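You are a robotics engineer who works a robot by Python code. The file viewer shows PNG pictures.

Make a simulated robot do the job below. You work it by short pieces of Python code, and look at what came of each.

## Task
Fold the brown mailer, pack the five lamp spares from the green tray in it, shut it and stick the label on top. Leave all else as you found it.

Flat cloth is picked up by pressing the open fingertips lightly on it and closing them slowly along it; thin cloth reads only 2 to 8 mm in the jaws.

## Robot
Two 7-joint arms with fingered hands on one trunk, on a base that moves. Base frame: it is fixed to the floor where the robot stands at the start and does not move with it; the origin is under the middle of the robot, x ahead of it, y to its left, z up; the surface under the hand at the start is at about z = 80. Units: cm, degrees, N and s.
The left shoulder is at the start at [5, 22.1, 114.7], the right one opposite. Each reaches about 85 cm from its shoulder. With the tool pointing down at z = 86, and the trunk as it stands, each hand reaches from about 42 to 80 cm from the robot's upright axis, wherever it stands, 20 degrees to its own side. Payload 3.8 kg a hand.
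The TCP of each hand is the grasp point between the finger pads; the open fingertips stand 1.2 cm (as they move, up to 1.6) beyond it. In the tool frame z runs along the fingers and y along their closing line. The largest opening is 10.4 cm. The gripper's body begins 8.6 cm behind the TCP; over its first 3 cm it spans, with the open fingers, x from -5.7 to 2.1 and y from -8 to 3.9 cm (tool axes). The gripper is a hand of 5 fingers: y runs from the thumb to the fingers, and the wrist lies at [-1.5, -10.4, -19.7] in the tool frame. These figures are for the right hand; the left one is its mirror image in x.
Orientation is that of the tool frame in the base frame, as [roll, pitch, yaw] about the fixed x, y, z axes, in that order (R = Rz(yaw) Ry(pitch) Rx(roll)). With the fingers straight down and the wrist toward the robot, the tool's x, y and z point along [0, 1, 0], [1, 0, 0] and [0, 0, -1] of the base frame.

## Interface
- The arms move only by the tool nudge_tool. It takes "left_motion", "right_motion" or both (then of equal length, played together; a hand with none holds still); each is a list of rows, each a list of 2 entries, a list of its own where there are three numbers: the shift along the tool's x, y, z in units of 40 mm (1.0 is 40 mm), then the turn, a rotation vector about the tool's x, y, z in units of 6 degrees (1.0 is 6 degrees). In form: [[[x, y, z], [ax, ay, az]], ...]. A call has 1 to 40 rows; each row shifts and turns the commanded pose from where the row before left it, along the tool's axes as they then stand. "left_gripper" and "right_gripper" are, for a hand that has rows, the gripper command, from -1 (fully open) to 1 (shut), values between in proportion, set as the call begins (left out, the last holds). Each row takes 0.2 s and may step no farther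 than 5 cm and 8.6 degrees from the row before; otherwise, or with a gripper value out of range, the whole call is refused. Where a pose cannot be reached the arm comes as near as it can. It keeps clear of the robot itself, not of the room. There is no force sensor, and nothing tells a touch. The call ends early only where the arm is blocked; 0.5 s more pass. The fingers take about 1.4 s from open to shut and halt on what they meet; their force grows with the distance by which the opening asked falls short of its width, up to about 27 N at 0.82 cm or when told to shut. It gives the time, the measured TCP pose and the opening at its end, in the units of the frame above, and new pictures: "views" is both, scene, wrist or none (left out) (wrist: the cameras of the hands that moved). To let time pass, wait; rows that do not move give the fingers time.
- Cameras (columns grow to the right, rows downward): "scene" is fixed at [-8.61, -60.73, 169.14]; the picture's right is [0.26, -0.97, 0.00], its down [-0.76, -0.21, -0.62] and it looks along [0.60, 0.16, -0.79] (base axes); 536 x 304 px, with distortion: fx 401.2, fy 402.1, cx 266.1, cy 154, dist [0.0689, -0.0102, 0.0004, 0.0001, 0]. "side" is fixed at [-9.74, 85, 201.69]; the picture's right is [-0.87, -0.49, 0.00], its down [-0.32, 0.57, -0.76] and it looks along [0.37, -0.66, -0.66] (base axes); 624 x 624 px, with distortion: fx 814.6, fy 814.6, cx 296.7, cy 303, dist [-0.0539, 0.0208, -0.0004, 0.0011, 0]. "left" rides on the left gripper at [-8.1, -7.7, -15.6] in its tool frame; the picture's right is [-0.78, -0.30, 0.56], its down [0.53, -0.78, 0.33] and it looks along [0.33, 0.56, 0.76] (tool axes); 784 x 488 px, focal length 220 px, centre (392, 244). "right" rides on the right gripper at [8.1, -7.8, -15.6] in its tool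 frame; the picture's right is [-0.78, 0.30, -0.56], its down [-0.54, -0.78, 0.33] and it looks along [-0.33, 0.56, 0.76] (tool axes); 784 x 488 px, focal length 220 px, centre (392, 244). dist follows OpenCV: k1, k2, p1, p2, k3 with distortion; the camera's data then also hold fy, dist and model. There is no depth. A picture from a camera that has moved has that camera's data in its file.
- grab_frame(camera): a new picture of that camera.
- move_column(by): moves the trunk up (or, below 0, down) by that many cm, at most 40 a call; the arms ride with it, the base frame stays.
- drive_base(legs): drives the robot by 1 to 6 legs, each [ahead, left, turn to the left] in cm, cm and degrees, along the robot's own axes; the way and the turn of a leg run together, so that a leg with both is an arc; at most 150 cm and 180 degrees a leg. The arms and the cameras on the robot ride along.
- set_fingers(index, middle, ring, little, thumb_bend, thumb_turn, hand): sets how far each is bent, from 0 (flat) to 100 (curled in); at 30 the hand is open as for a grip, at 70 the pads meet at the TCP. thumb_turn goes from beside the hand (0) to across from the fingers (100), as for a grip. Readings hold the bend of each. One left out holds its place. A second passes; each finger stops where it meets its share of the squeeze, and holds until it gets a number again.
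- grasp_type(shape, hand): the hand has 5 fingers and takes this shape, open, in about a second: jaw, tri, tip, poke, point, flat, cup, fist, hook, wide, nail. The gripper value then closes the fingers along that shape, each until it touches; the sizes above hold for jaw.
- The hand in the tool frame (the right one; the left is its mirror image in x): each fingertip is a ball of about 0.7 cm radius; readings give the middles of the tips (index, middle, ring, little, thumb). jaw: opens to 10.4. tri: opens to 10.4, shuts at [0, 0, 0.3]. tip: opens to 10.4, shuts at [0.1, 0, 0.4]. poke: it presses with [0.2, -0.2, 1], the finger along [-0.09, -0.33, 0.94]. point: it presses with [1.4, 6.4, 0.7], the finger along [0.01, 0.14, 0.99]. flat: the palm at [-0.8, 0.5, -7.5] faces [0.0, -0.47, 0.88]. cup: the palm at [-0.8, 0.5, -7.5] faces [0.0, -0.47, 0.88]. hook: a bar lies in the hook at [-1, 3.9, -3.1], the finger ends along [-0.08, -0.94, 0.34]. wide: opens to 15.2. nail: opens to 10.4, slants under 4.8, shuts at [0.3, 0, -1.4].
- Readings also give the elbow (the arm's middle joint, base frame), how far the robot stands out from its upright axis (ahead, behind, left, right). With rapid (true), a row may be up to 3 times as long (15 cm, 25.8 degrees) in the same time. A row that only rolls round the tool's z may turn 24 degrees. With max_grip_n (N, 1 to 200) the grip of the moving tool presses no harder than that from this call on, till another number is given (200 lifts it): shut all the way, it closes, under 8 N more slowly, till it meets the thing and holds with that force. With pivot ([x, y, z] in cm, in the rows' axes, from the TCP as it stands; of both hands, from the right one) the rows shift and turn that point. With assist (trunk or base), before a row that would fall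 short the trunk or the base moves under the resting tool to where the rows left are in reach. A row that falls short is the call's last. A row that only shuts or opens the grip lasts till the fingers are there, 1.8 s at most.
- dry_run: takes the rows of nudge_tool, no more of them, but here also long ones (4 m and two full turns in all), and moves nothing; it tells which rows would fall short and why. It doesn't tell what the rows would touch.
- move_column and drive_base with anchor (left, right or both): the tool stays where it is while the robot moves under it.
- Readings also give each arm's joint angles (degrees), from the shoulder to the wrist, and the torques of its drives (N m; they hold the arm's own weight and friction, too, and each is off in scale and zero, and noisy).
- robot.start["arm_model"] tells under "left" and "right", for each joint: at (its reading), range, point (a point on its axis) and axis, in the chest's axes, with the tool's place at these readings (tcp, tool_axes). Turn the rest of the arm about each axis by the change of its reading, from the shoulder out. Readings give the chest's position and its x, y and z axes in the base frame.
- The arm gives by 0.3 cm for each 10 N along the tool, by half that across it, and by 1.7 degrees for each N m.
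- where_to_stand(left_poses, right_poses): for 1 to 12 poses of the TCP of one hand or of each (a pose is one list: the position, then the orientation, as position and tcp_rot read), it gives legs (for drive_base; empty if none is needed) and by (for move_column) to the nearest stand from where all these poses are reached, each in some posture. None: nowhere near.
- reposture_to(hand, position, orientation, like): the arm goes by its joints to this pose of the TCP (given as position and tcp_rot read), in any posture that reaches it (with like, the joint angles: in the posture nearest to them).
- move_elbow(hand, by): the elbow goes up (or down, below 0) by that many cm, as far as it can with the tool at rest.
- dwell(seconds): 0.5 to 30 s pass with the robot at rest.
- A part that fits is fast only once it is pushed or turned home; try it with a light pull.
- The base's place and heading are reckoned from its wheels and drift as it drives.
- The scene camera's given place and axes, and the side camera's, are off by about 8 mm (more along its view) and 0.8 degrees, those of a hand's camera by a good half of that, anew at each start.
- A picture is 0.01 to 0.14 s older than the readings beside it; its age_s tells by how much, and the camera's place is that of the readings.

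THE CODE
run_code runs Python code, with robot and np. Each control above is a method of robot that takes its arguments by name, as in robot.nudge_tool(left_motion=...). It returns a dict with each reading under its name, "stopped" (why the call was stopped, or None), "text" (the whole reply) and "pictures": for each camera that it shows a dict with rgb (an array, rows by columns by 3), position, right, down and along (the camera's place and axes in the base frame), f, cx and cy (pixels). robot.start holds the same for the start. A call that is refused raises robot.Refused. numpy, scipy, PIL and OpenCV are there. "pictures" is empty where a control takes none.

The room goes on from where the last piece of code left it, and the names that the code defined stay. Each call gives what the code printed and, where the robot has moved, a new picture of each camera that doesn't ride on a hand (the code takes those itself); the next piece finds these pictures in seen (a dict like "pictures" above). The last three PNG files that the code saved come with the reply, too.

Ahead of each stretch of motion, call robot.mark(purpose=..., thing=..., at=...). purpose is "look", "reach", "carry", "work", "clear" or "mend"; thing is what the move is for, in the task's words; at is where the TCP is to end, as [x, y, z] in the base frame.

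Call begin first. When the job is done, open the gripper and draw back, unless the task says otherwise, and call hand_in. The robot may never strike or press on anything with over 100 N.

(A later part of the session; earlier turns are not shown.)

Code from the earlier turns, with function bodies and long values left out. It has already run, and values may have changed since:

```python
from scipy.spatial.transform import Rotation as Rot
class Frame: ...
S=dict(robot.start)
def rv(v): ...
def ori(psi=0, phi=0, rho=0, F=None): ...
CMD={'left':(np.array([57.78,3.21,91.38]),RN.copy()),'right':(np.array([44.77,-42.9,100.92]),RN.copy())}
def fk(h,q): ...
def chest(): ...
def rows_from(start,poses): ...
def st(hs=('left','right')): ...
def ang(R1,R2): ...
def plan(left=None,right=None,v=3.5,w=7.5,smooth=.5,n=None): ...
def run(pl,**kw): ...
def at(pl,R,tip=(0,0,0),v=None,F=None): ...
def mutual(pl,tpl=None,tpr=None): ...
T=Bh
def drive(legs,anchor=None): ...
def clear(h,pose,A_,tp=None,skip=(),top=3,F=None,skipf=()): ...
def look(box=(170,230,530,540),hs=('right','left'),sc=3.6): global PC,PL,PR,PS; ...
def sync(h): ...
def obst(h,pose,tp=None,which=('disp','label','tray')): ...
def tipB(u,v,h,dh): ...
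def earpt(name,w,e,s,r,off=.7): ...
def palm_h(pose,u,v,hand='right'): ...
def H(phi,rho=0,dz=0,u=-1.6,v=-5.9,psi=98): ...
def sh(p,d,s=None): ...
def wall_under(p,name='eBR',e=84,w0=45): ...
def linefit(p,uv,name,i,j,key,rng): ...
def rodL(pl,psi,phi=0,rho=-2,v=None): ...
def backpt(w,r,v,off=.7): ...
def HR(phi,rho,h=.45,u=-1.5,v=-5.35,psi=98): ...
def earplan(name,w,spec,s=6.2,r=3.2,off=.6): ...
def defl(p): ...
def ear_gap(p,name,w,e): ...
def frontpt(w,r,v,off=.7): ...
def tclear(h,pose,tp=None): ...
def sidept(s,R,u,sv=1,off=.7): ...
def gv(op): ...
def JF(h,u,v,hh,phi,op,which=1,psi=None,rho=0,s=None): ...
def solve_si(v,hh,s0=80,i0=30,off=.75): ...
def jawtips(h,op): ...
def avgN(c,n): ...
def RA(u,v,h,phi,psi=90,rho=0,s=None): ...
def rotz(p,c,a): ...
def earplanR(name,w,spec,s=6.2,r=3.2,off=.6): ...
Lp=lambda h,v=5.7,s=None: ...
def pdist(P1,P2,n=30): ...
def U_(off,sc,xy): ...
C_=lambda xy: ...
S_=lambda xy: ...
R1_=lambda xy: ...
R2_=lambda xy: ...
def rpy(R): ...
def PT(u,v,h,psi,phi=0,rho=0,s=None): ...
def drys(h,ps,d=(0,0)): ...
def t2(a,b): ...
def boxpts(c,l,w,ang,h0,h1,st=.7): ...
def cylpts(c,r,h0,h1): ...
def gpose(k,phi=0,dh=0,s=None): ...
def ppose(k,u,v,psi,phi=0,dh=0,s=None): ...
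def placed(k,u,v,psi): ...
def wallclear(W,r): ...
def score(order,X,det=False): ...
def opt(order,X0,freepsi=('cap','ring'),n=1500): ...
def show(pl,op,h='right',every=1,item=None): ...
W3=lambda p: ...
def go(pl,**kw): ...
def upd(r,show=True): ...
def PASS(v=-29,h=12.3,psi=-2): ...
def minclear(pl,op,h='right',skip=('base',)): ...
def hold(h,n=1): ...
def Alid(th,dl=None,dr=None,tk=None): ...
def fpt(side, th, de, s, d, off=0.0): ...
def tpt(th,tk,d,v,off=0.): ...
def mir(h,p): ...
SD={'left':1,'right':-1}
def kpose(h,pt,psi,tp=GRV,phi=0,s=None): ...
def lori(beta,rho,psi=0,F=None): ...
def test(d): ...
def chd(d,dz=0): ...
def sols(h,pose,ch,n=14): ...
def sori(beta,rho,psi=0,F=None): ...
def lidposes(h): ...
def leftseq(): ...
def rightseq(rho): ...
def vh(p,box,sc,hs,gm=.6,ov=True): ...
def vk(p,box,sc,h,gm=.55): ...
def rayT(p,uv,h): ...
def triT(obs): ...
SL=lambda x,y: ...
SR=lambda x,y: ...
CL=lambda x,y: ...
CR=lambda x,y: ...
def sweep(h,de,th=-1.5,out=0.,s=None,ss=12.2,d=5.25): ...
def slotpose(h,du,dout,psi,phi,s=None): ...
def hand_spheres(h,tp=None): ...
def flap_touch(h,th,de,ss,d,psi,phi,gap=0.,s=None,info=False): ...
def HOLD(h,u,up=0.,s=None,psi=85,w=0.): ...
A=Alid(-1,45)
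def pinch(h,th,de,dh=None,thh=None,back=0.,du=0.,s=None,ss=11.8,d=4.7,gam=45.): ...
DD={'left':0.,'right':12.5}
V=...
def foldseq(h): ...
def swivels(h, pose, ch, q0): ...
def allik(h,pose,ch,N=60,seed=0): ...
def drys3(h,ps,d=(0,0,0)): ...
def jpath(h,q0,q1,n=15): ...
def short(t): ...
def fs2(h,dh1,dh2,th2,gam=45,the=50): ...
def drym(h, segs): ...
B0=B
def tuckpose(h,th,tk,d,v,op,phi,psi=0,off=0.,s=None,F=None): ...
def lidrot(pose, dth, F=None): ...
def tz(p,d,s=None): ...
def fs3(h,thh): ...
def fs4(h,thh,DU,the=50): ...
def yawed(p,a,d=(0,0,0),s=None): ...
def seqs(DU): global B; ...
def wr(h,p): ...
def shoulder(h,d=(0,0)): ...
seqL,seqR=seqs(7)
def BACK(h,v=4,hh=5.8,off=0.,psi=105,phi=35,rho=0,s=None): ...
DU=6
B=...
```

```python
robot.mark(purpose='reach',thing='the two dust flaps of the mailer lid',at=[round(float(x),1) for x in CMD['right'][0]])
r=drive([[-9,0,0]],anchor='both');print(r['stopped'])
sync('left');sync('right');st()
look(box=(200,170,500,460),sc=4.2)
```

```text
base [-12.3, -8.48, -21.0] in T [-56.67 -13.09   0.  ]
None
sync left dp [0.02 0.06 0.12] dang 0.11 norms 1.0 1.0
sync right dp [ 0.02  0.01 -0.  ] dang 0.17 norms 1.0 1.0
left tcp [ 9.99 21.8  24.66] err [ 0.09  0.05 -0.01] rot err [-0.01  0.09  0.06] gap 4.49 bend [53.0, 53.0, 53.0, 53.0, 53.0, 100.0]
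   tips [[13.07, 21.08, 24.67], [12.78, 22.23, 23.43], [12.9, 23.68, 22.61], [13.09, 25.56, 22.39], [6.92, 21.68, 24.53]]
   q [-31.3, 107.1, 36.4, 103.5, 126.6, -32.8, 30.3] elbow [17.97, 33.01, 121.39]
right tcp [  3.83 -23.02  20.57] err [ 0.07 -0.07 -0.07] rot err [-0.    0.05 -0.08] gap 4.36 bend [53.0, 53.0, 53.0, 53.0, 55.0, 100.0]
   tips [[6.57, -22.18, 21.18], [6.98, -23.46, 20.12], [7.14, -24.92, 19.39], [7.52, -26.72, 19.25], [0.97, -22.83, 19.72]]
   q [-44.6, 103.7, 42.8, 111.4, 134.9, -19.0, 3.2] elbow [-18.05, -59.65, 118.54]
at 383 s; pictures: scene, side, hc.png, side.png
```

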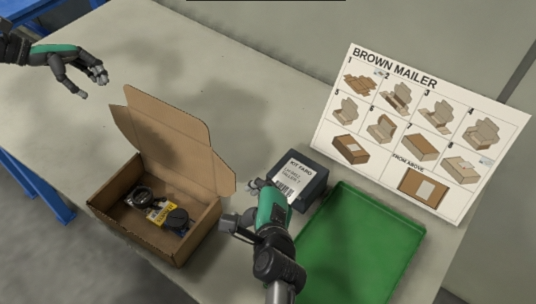

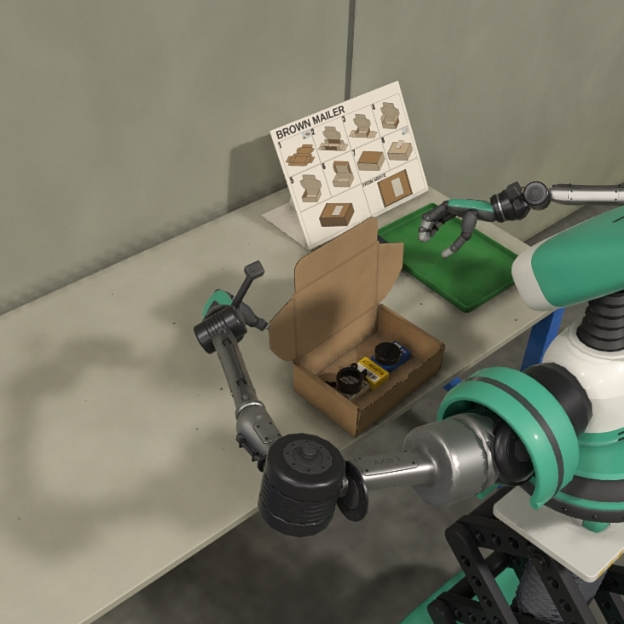

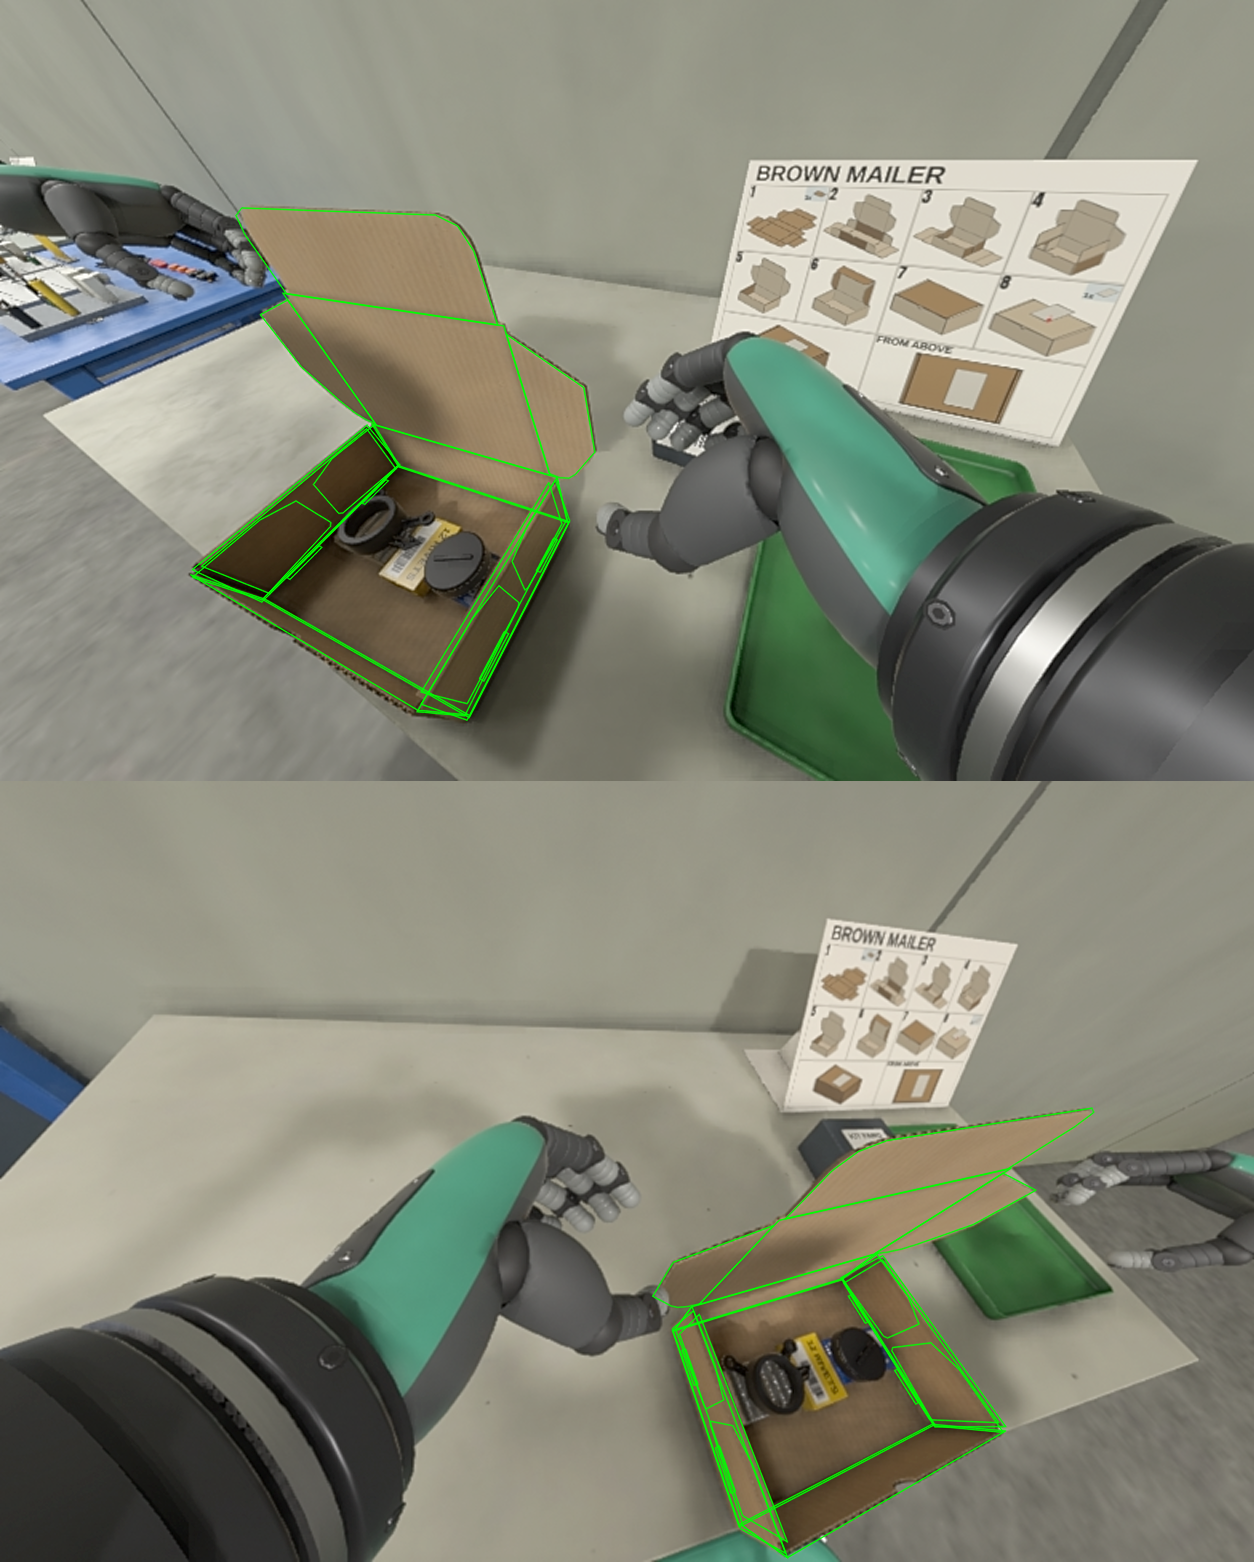

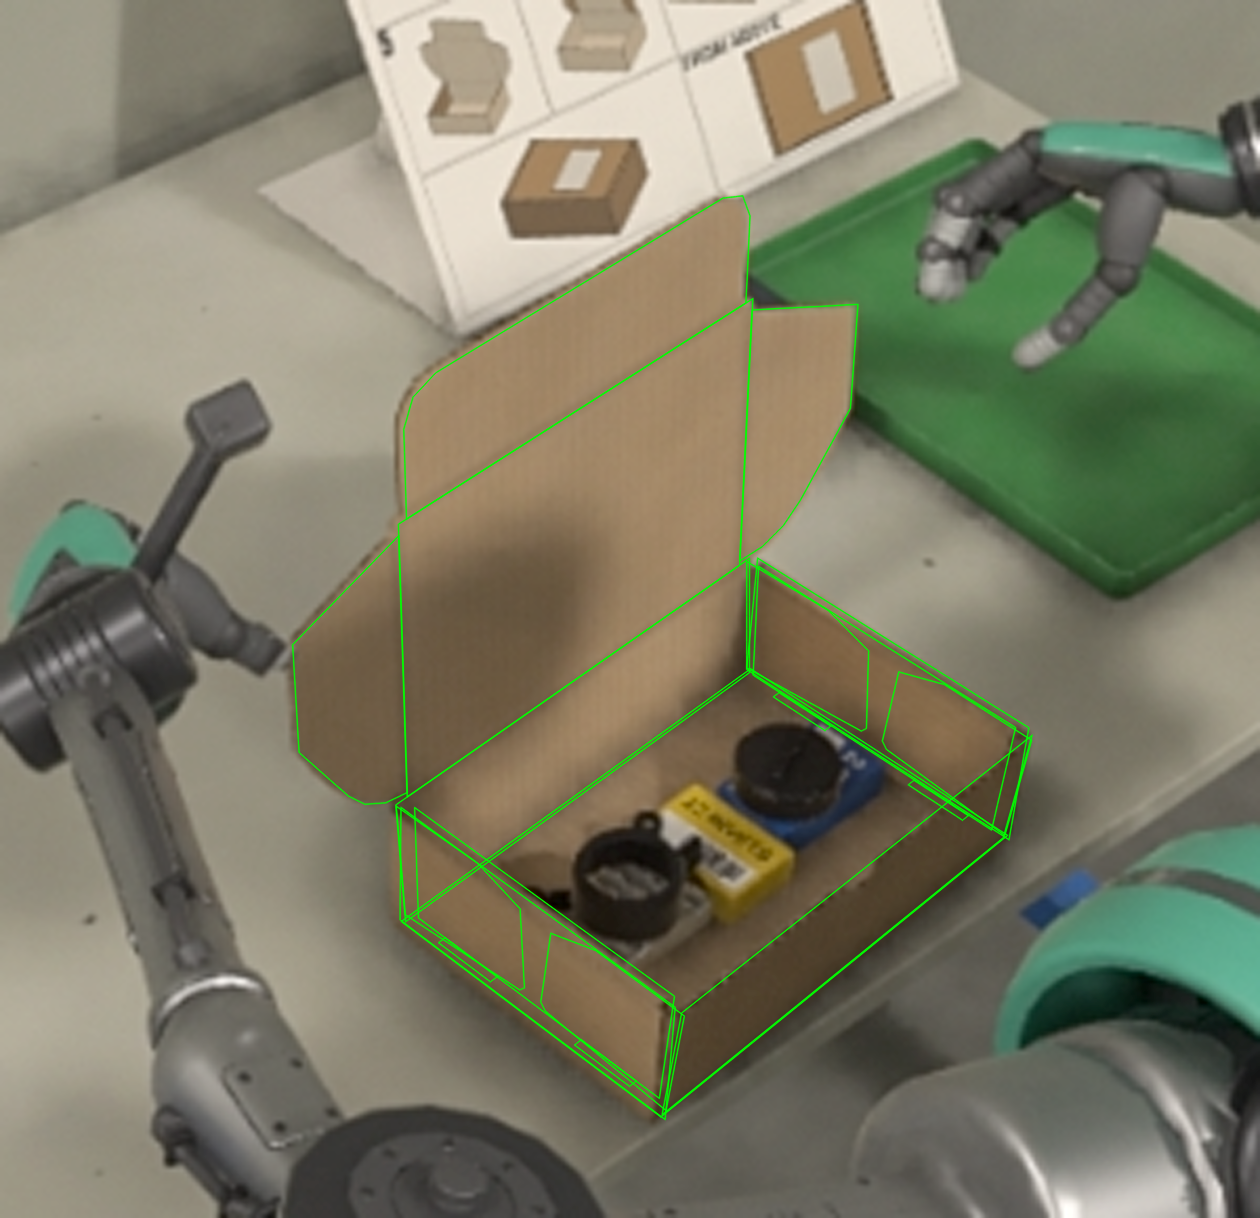

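```python
def seqs(DU,thL=28,thR=10):
    global B
    seqL=[CMD['left']]+fs4('left',thL,DU);seqR=[CMD['right'],V['right']]+fs4('right',thR,DU)
    B=Frame(*B0.w((DU,0,0))[:2],B0.yaw)
    try:
        eL=seqL[-1];eR=seqR[-1]
        seqL+=[yawed(tz(eL,(0,0,-4)),-10,(0,0,0)),yawed(tz(eL,(0,0,-4)),-30,(1.5,6.5,0)),at((4,19,11),ori(-60,35)),at((12,13,9),ori(-78,20)),BACK('left',off=2,psi=80,phi=15,rho=-5),BACK('left',off=.5,psi=80,phi=15,rho=-5)]
        t0=tuckpose('right',50,0,4.6,3,7.5,5)
        seqR+=[yawed(tz(eR,(0,0,-4)),10),yawed(tz(eR,(0,0,-4)),30,(1.5,-7,2)),at((-3,-16,24),ori(30,15)),sh(t0,(0,0,3))]+[tuckpose('right',50,tk,4.6,3,7.5,5) for tk in(0,30,60,105)]
        t1=tuckpose('right',50,105,4.6,3,7.5,-2);seqR+=[t1,lidrot(t1,11),lidrot(t1,22),at((-8,0,8.5),ori(0,0))]
    finally: B=B0
    return seqL,seqR
for thL,thR in((28,10),(14,0),(0,-10)):
    seqL,seqR=seqs(6,thL,thR)
    print(thL,thR,drys3('left',seqL)[:260],'\n    ',drys3('right',seqR)[:260])
```

```text
28 10 left hand would fall short: row 7, 8, 9, 10, 11, 12, 13, 14, 15 (row 7: joint 1, 7 at its end (1 is at the shoulder); short by 2.1 cm and 5.0 degrees; another posture of the arm reaches the last pose; with assist the robot looks for a place from which the rows 
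     right hand would fall short: row 7, 9, 10, 11, 14, 15, 16, 17, 18, 19, 20, 21, 22 (row 7: joint 1, 2 at its end (1 is at the shoulder); short by 0.4 cm and 1.0 degrees; another posture of the arm reaches the last pose; with assist the robot looks for a place f
14 0 left hand would fall short: row 7, 8, 9, 10, 11, 12, 13, 14, 15 (row 7: joint 1, 7 at its end (1 is at the shoulder); short by 1.1 cm and 2.0 degrees; another posture of the arm reaches the last pose; with assist the robot looks for a place from which the rows 
     right hand would fall short: row 7, 9, 10, 11, 14, 15, 16, 17, 18, 19, 20, 21, 22 (row 7: joint 1, 2 at its end (1 is at the shoulder); short by 0.4 cm and 1.0 degrees; another posture of the arm reaches the last pose; with assist the robot looks for a place f
0 -10 left hand would fall short: row 8, 9, 10, 12, 13, 14, 15 (row 8: joint 1, 7 at its end (1 is at the shoulder); short by 3.1 cm and 1.0 degrees; another posture of the arm reaches the last pose; with assist the robot looks for a place from which the rows are in 
     right hand would fall short: row 7, 14, 15, 16, 17, 18, 19, 20, 21, 22 (row 7: joint 1, 2 at its end (1 is at the shoulder); short by 0.4 cm and 1.0 degrees; another posture of the arm reaches the last pose; with assist the robot looks for a place from which t
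at 383 s; pictures: scene, side
```

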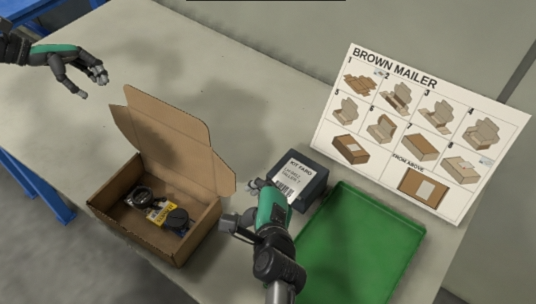

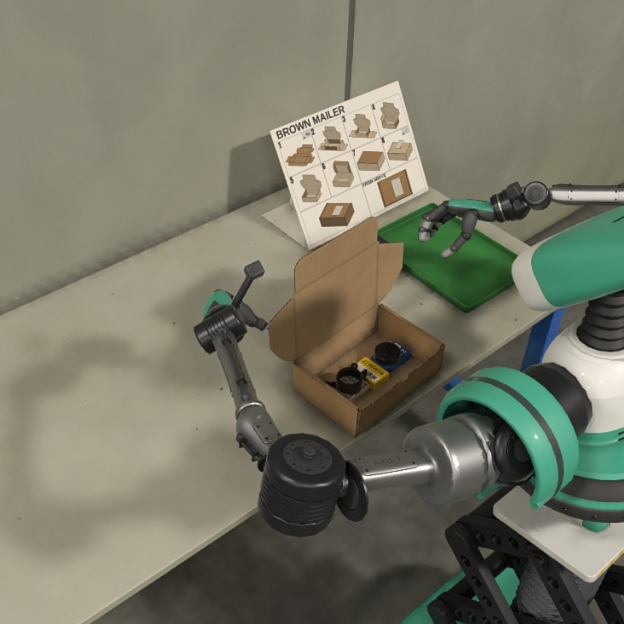

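```python
def drylong(h,ps):
    r=robot.dry_run(**{h+'_motion':rows_from(CMD[h],ps)})
    return short(' | '.join(l for l in r['text'].split('\n') if 'fingertips' not in l))
SEQ=dict(zip(('left','right'),seqs(6)))
def detour(h,a,b,c,roll):
    return (V[h][0]+B.R@np.array((-a,SD[h]*c,-b),float),V[h][1]@rv([0,0,SD[h]*roll]))
for h in('left','right'):
    tail=SEQ[h][1:] if h=='left' else SEQ[h][2:]
    for roll in(0,20,40):
        for b in(0,5,10):
            print(h,roll,b,[(a,drylong(h,[detour(h,a,b,1.5,roll),pinch(h,-2.5,DD[h],back=5)]+tail)) for a in(0,4,8,12)])
```

```text
left 0 0 [(0, 'X8, j1,7 2.1/5.0'), (4, 'X8, j1,7 2.1/5.0'), (8, 'OK'), (12, 'OK')]
left 0 5 [(0, 'X8, j1,7 2.1/5.0'), (4, 'X8, j1,7 2.1/5.0'), (8, 'X8, j1,7 2.1/5.0'), (12, 'X8, j1,7 2.1/5.0')]
left 0 10 [(0, 'X8, j1,7 2.1/5.0'), (4, 'X8, j1,7 2.0/5.0'), (8, 'OK'), (12, 'OK')]
left 20 0 [(0, 'X8, j1,7 2.1/5.0'), (4, 'X8, j1,7 2.1/5.0'), (8, 'OK'), (12, 'X8, j1,7 2.1/5.0')]
left 20 5 [(0, 'X8, j1,7 2.1/5.0'), (4, 'X8, j1,7 2.1/5.0'), (8, 'X8, j1,7 2.1/5.0'), (12, 'OK')]
left 20 10 [(0, 'X4, j2,5 0.2/12.0'), (4, 'X8, j1,7 2.1/5.0'), (8, 'X8, j1,7 2.1/5.0'), (12, 'OK')]
left 40 0 [(0, 'X8, j1,7 2.1/5.0'), (4, 'X8, j1,7 2.1/5.0'), (8, 'X8, j1,7 2.1/5.0'), (12, 'OK')]
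left 40 5 [(0, 'X1, j1,5 1.0/7.0'), (4, 'X8, j1,7 2.1/5.0'), (8, 'X8, j1,7 2.1/5.0'), (12, 'X8, j1,7 2.1/5.0')]
left 40 10 [(0, 'X1, j1,5 3.1/12.0'), (4, 'X1, j1,5 2.3/8.0'), (8, 'X1, j1,5 1.4/4.0'), (12, 'X8, j1,7 2.1/5.0')]
right 0 0 [(0, 'X7, j1,2 0.4/1.0'), (4, 'X7, j1,2 0.4/1.0'), (8, 'X7, j1,2 0.4/1.0'), (12, 'X7, j1,2 0.4/1.0')]
right 0 5 [(0, 'X7, j1,2 0.4/1.0'), (4, 'X7, j1,2 0.4/1.0'), (8, 'X7, j1,2 0.4/1.0'), (12, 'X7, j1,2 0.4/1.0')]
right 0 10 [(0, 'X7, j1,2 0.4/1.0'), (4, 'X7, j1,2 0.4/1.0'), (8, 'X7, j1,2 0.4/1.0'), (12, 'X7, j1,2 0.4/1.0')]
right 20 0 [(0, 'X7, j1,2 0.4/1.0'), (4, 'X7, j1,2 0.4/1.0'), (8, 'X7, j1,2 0.4/1.0'), (12, 'X7, j1,2 0.4/1.0')]
right 20 5 [(0, 'X4, j2,5 0.6/13.0'), (4, 'X7, j1,2 0.4/1.0'), (8, 'X7, j1,2 0.4/1.0'), (12, 'X7, j1,2 0.4/1.0')]
right 20 10 [(0, 'X4, j2,5 0.6/13.0'), (4, 'X4, j2,5 0.6/13.0'), (8, 'X7, j1,2 0.4/1.0'), (12, 'X7, j1,2 0.4/1.0')]
right 40 0 [(0, 'X4, j2,5 0.6/13.0'), (4, 'X4, j2,5 0.6/13.0'), (8, 'X7, j1,2 0.4/1.0'), (12, 'X7, j1,2 0.4/1.0')]
right 40 5 [(0, 'X1, j1,5 0.9/4.0'), (4, 'X4, j2,5 0.6/13.0'), (8, 'X4, j2,5 0.6/13.0'), (12, 'X7, j1,2 0.4/1.0')]
right 40 10 [(0, 'X1, j1,5 3.1/9.0'), (4, 'X1, j1,5 2.1/7.0'), (8, 'X1, j1,5 1.3/4.0'), (12, 'X4, j2,5 0.6/13.0')]
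at 383 s; pictures: scene, side
```

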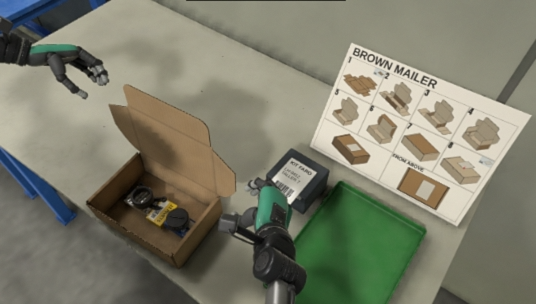

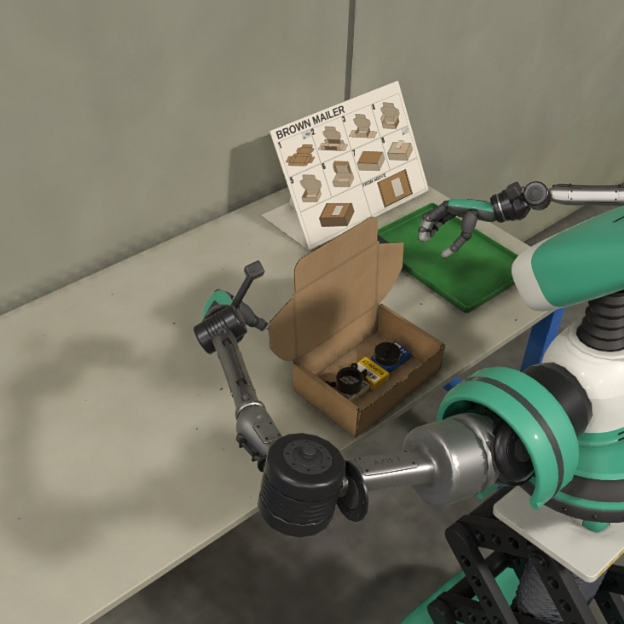

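```python
LIKE={}
for h in('left','right'):
    q0=np.array(S[h+'_joint angles']);last=-9;tg=pinch(h,-2.5,DD[h],back=7)
    for o in allik(h,tg,chest(),200,1):
        if o[0]-last>2. and o[2]>2 and o[1][4]>0 and o[1][5]<0 and o[0]<116:
            last=o[0];ps=jpath(h,q0,o[1]);P=np.array([B.l(p[0]) for p in ps]);dv=P-np.linspace(P[0],P[-1],len(P));k=np.linalg.norm(dv,axis=1).argmax()
            print(h,o,dv[k].round(1),round(max(ang(p[1],ps[-1][1]) for p in ps),1),min(clear(h,p,A,jawtips(h,4.5),top=1)[0] for p in ps),min(obst(h,p,jawtips(h,4.5))[0] for p in ps))
```

```text
left (94.0, array([  42.,   20.,   16.,  104.,   53., -100.,   30.]), 15) [-3.3 14.5 -1.3] 9.6 (4.8, 'dL', 'thumb') (43.1, 'disp', 'index')
left (96.1, array([ 39.,  35.,   6., 104.,  66., -88.,  37.]), 27) [-2.9 12.4 -1.2] 8.5 (4.6, 'dL', 'middle') (42.9, 'disp', 'index')
left (99.8, array([ 38.,  49.,  -3., 104.,  77., -76.,  41.]), 39) [-2.2 10.8 -0.8] 8.3 (4.4, 'dL', 'index') (42.9, 'disp', 'index')
left (101.9, array([ 39.,  55.,  -8., 104.,  82., -70.,  42.]), 40) [-1.9 10.2 -0.6] 8.6 (4.4, 'dL', 'middle') (42.7, 'disp', 'index')
left (105.3, array([ 43.,  64., -17., 104.,  88., -62.,  43.]), 40) [-1.5  9.4 -0.3] 8.1 (4.8, 'dL', 'thumb') (43.1, 'disp', 'index')
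left (108.4, array([ 50.,  70., -29., 104.,  94., -56.,  43.]), 40) [-1.2  9.2 -0.1] 9.1 (4.3, 'dL', 'index') (42.6, 'disp', 'index')
left (112.1, array([ 69.,  77., -52., 104., 102., -49.,  41.]), 40) [-0.9  9.1  0.3] 10.0 (4.8, 'dL', 'thumb') (43.1, 'disp', 'index')
left (114.2, array([ 87.,  79., -73., 104., 106., -45.,  40.]), 40) [-0.9  9.6  0.2] 11.2 (4.8, 'dL', 'index') (43.1, 'disp', 'index')
right (93.4, array([ 43.,  12.,   8., 107.,  42., -98.,  36.]), 17) [ -6.1 -16.4  -3.2] 20.5 (3.6, 'dR', 'index') (12.0, 'label', 'ring')
right (96.3, array([  52.,  -16.,   27.,  107.,   14., -110.,   13.]), 5) [ -6.6 -23.6  -2.7] 28.6 (3.6, 'dR', 'index') (12.1, 'label', 'ring')
right (98.6, array([ 44.,  41., -11., 107.,  64., -77.,  52.]), 37) [ -4.7 -12.2  -1.9] 20.8 (3.6, 'dR', 'index') (13.0, 'label', 'ring')
right (101.8, array([ 48.,  50., -20., 107.,  70., -69.,  55.]), 37) [ -4.1 -11.3  -1.5] 20.1 (3.6, 'dR', 'index') (13.3, 'label', 'ring')
right (106.0, array([ 56.,  60., -34., 107.,  77., -59.,  58.]), 37) [ -3.4 -10.3  -1. ] 20.2 (3.6, 'dR', 'index') (13.4, 'label', 'ring')
right (108.4, array([ 63.,  64., -44., 107.,  81., -55.,  60.]), 37) [ -3.  -10.1  -0.4] 21.5 (3.6, 'dR', 'index') (13.2, 'label', 'ring')
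right (111.1, array([ 75.,  68., -58., 107.,  85., -49.,  60.]), 37) [-2.7 -9.9 -0.4] 20.1 (3.6, 'dR', 'index') (13.5, 'label', 'little')
right (113.7, array([ 88.,  70., -74., 107.,  89., -44.,  61.]), 37) [-2.4 -9.9 -0.3] 20.8 (3.6, 'dR', 'index') (13.5, 'label', 'little')
at 383 s; pictures: none, as the robot has not moved
```

```python
def repost(h,tg,like):
    r=robot.reposture_to(hand=h,position=[float(x) for x in tg[0]],orientation=[float(x) for x in Rot.from_matrix(tg[1]).as_euler('xyz',degrees=True)],like=[float(x) for x in like])
    upd(r);CMD[h]=tg[:2];sync(h);return r
tg=pinch('left',-2.5,DD['left'],back=6.5)
robot.mark(purpose='reach',thing='the left dust flap of the mailer lid',at=[round(float(x),1) for x in tg[0]])
t0_=S['time_s'];r=repost('left',tg,[40,57,-10,104,83,-68,42]);print(r['time_s']-t0_,r['stopped']);st()
print(drylong('left',SEQ['left'][1:]))
```

```text
sync left dp [ 0.03  0.01 -0.  ] dang 0.02 norms 1.0 1.0
3.099999999999966 None
left tcp [ 9.73 21.26 24.27] err [-0.16 -0.1   0.08] rot err [ 0.14 -0.02 -0.17] gap 4.49 bend [53.0, 53.0, 53.0, 53.0, 53.0, 100.0]
   tips [[12.8, 20.53, 24.28], [12.52, 21.69, 23.05], [12.64, 23.14, 22.23], [12.84, 25.02, 22.02], [6.66, 21.14, 24.14]]
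   q [46.7, 67.3, -23.8, 104.1, 91.3, -58.5, 43.3] elbow [19.2, 31.75, 106.89]
right tcp [  3.79 -23.01  20.59] err [ 0.04 -0.06 -0.05] rot err [-0.    0.05 -0.08] gap 4.36 bend [53.0, 53.0, 53.0, 53.0, 55.0, 100.0]
   tips [[6.53, -22.17, 21.2], [6.94, -23.45, 20.14], [7.1, -24.91, 19.41], [7.49, -26.71, 19.27], [0.94, -22.82, 19.74]]
   q [-44.4, 103.6, 42.7, 111.4, 134.8, -19.0, 3.4] elbow [-18.05, -59.65, 118.54]
OK
at 386 s; pictures: scene, side
```

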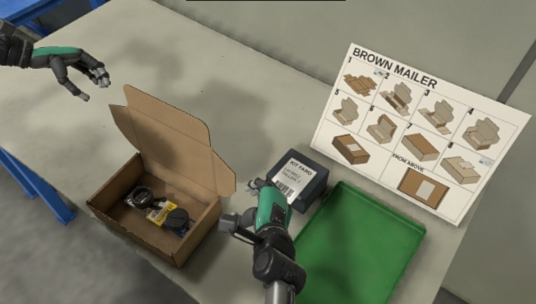

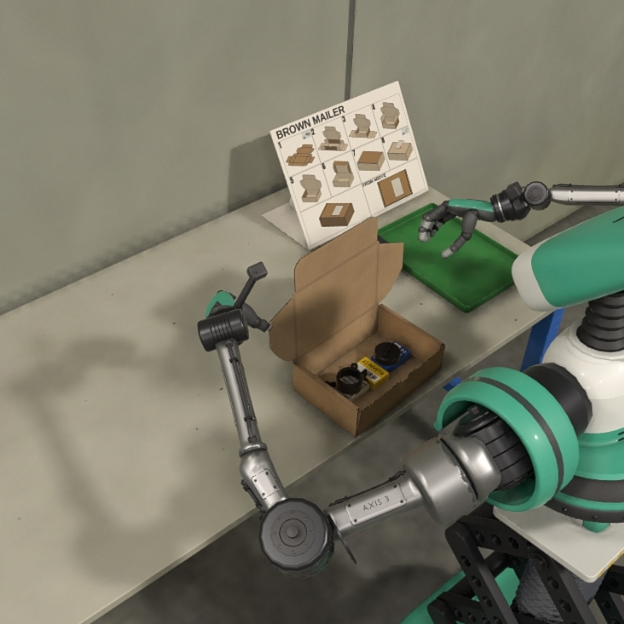

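```python
tg=pinch('right',-2.5,DD['right'],back=6.5)
robot.mark(purpose='reach',thing='the right dust flap of the mailer lid',at=[round(float(x),1) for x in tg[0]])
r=repost('right',tg,[49,52,-23,107,71,-66,56]);print(r['stopped']);st()
print(drylong('right',SEQ['right'][2:]))
look(box=(200,170,500,460),sc=4.2)
```

```text
sync right dp [ 0.   -0.04  0.03] dang 0.02 norms 1.0 1.0
None
left tcp [ 9.79 21.25 24.22] err [-0.11 -0.1   0.03] rot err [ 0.14 -0.02 -0.17] gap 4.49 bend [53.0, 53.0, 53.0, 53.0, 53.0, 100.0]
   tips [[12.86, 20.52, 24.23], [12.58, 21.68, 23.0], [12.7, 23.13, 22.18], [12.89, 25.02, 21.97], [6.72, 21.14, 24.09]]
   q [46.3, 67.0, -23.3, 104.1, 91.0, -58.8, 43.3] elbow [18.75, 31.7, 107.02]
right tcp [  7.96 -21.09  24.2 ] err [ 0.15  0.06 -0.11] rot err [ 0.02  0.06 -0.05] gap 4.36 bend [53.0, 53.0, 53.0, 53.0, 55.0, 100.0]
   tips [[10.88, -20.97, 24.14], [10.7, -22.24, 22.99], [10.31, -23.64, 22.23], [10.2, -25.46, 21.99], [5.12, -20.16, 24.07]]
   q [51.1, 54.7, -26.4, 107.6, 73.2, -64.0, 57.5] elbow [-10.64, -57.28, 103.47]
OK
at 390 s; pictures: scene, side, hc.png, side.png
```

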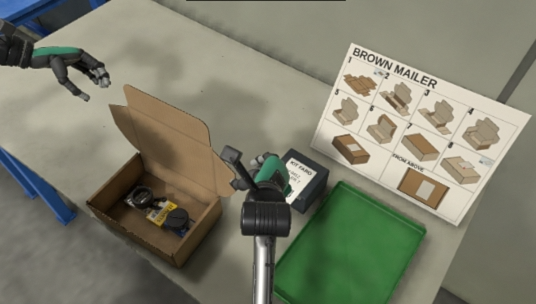

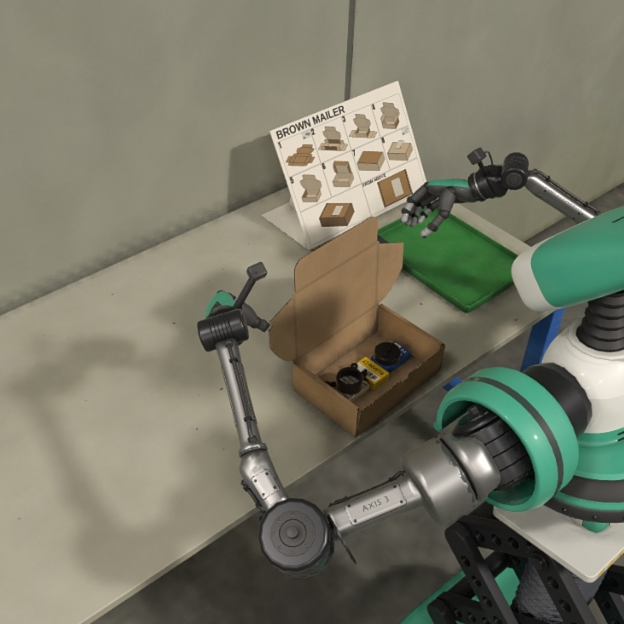

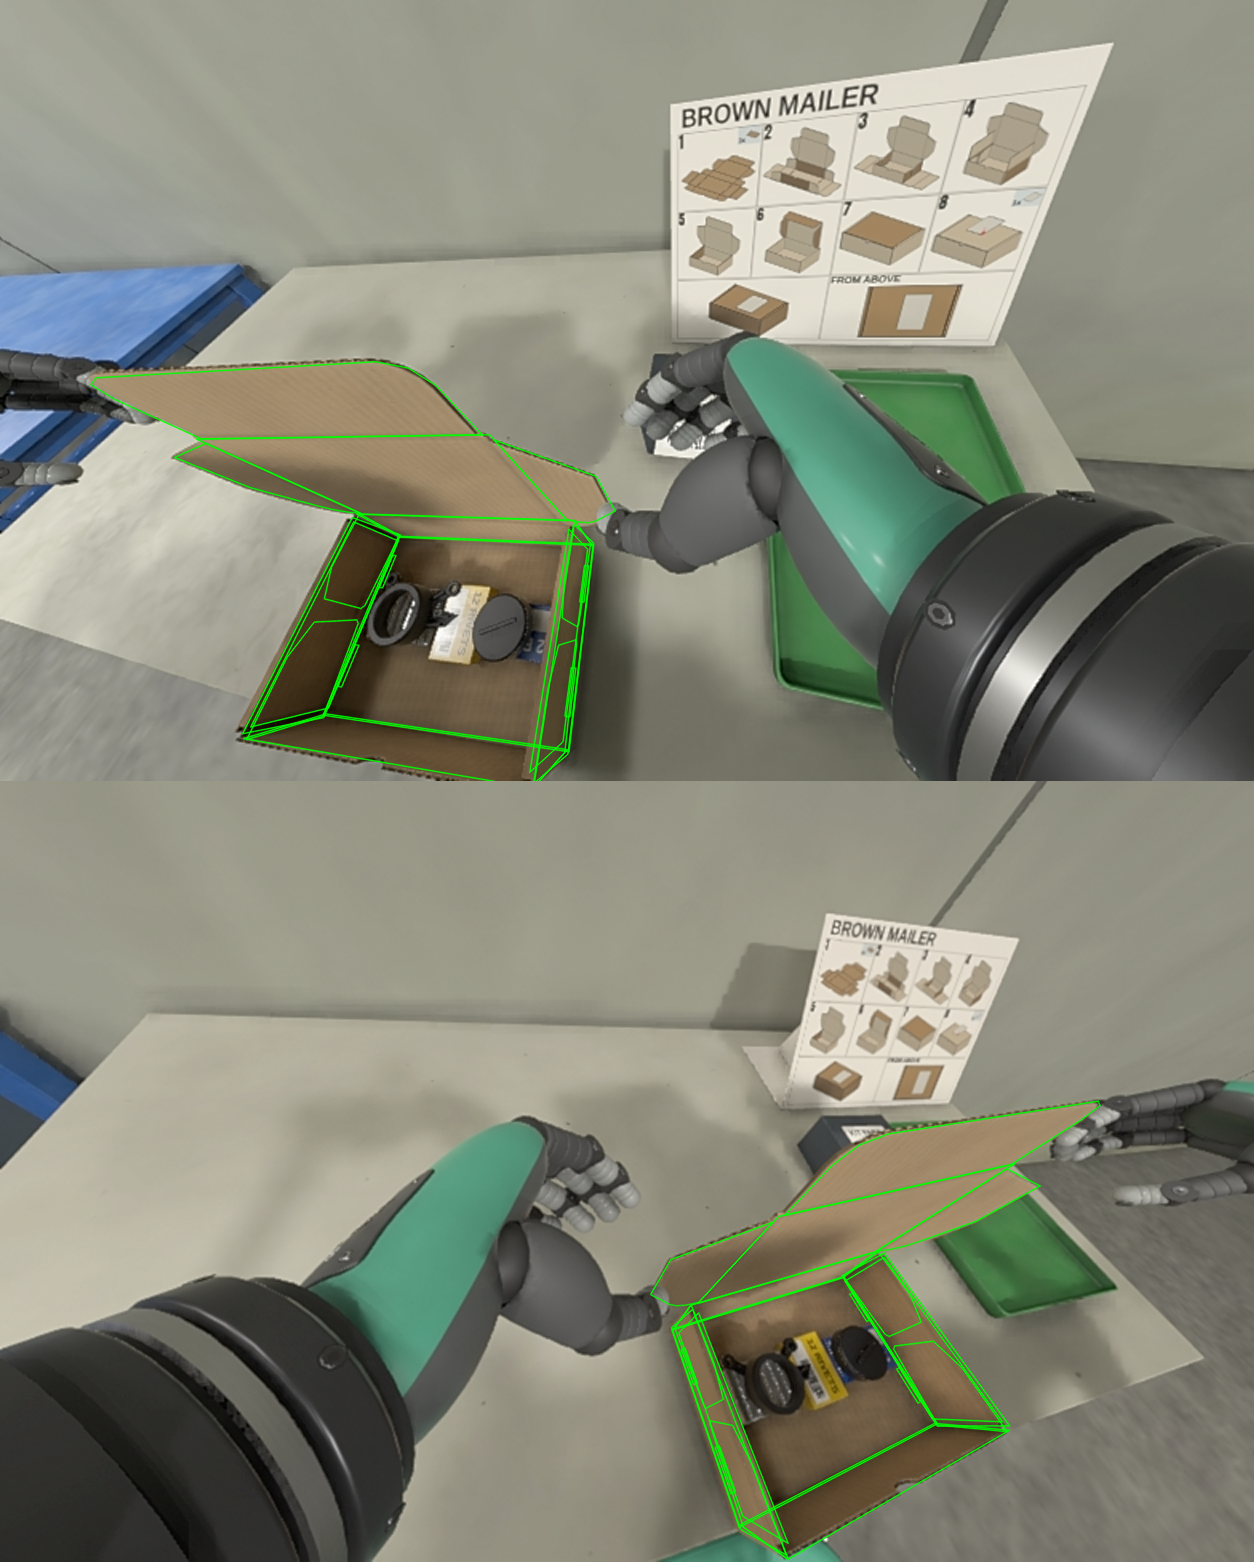

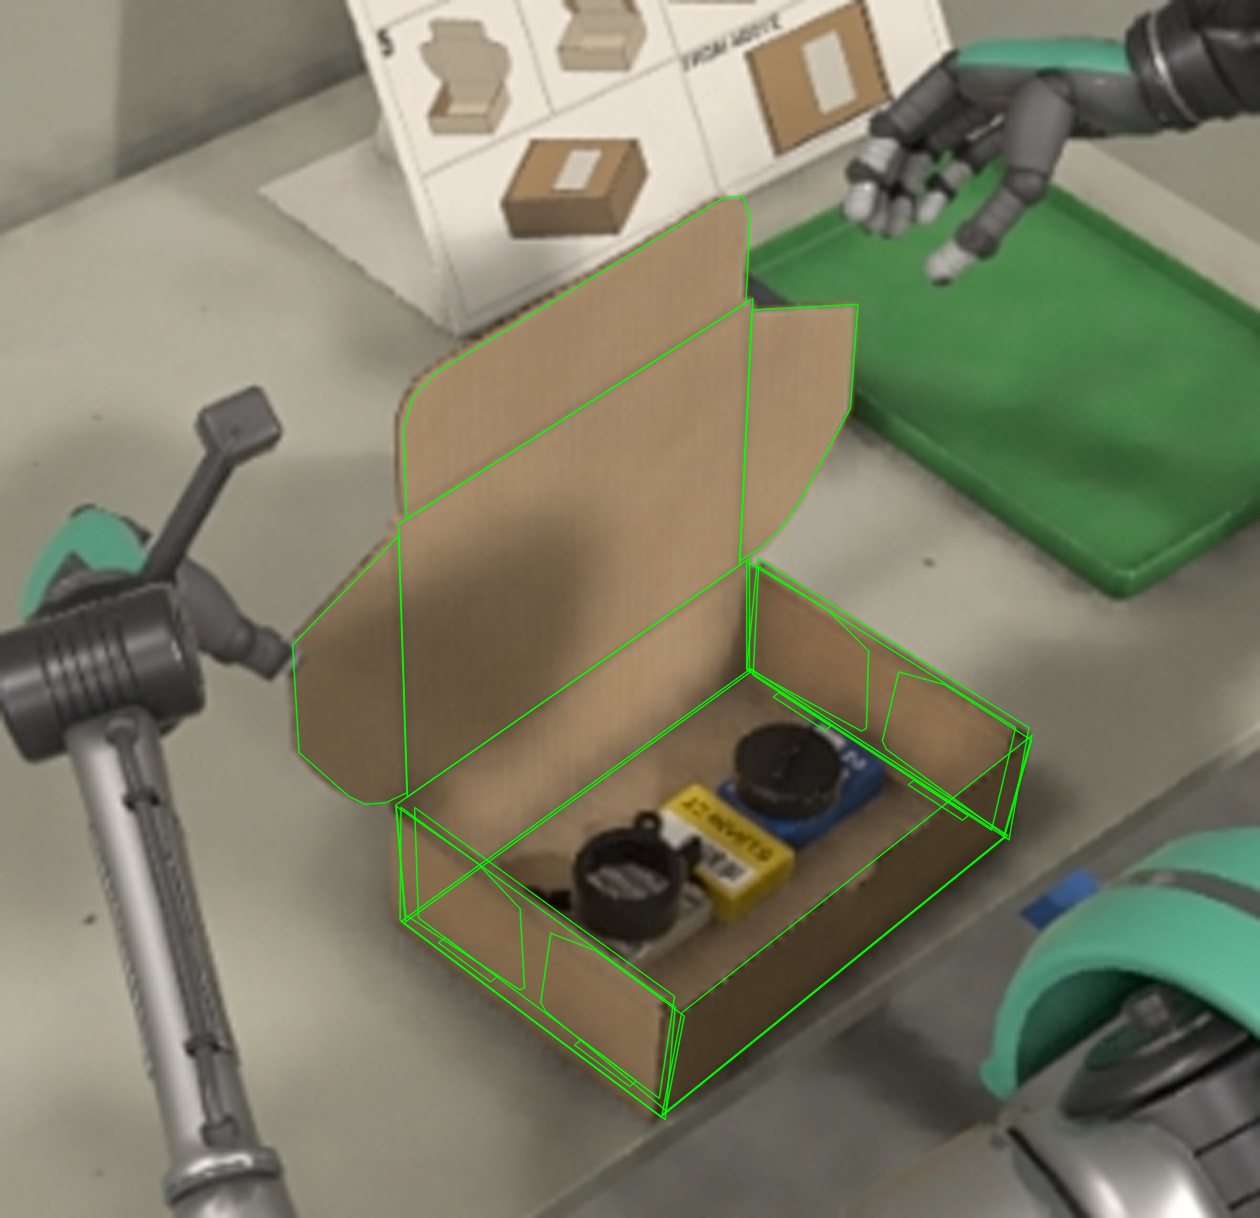

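```python
P0={h:pinch(h,-2.5,DD[h]) for h in DD}
robot.mark(purpose='reach',thing='the two dust flaps of the mailer lid',at=[round(float(x),1) for x in P0['right'][0]])
pl=plan(left=[P0['left']],right=[P0['right']],v=1.8)
for h in pl: print(h,min(clear(h,p,A,jawtips(h,4.5),top=1)[0] for p in pl[h]))
go(pl,left_gripper=gv(3.2),right_gripper=gv(3.2))
robot.mark(purpose='work',thing='the two dust flaps of the mailer lid',at=[round(float(x),1) for x in P0['right'][0]])
r=run({h:[CMD[h]] for h in DD},left_gripper=1,right_gripper=1,max_grip_n=20);print(r['stopped'])
st();look(box=(200,170,500,460),sc=4.2)
```

```text
left (2.2, 'dL', 'thumb')
right (2.2, 'dR', 'thumb')
None
left tcp [ 9.67 16.86 19.77] err [0.01 0.11 0.17] rot err [ 0.45 -0.08 -0.19] gap 0.0 bend [70.0, 70.0, 71.0, 71.0, 71.0, 100.0]
   tips [[10.26, 16.0, 20.08], [10.24, 17.37, 18.75], [9.88, 18.84, 17.87], [9.89, 20.7, 17.63], [9.09, 16.43, 19.71]]
   q [43.7, 63.1, -27.7, 107.8, 81.9, -53.7, 49.0] elbow [19.4, 30.33, 104.65]
right tcp [  8.63 -16.7   19.67] err [ 0.04 -0.07  0.02] rot err [-0.11  0.02 -0.1 ] gap 0.0 bend [70.0, 71.0, 72.0, 72.0, 69.0, 100.0]
   tips [[9.31, -16.06, 19.86], [8.85, -17.28, 18.73], [8.28, -18.71, 17.73], [7.93, -20.55, 17.46], [7.88, -16.24, 19.66]]
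   q [48.7, 49.4, -31.4, 108.7, 63.6, -60.1, 62.1] elbow [-9.12, -55.66, 101.25]
at 395 s; pictures: scene, side, hc.png, side.png
```

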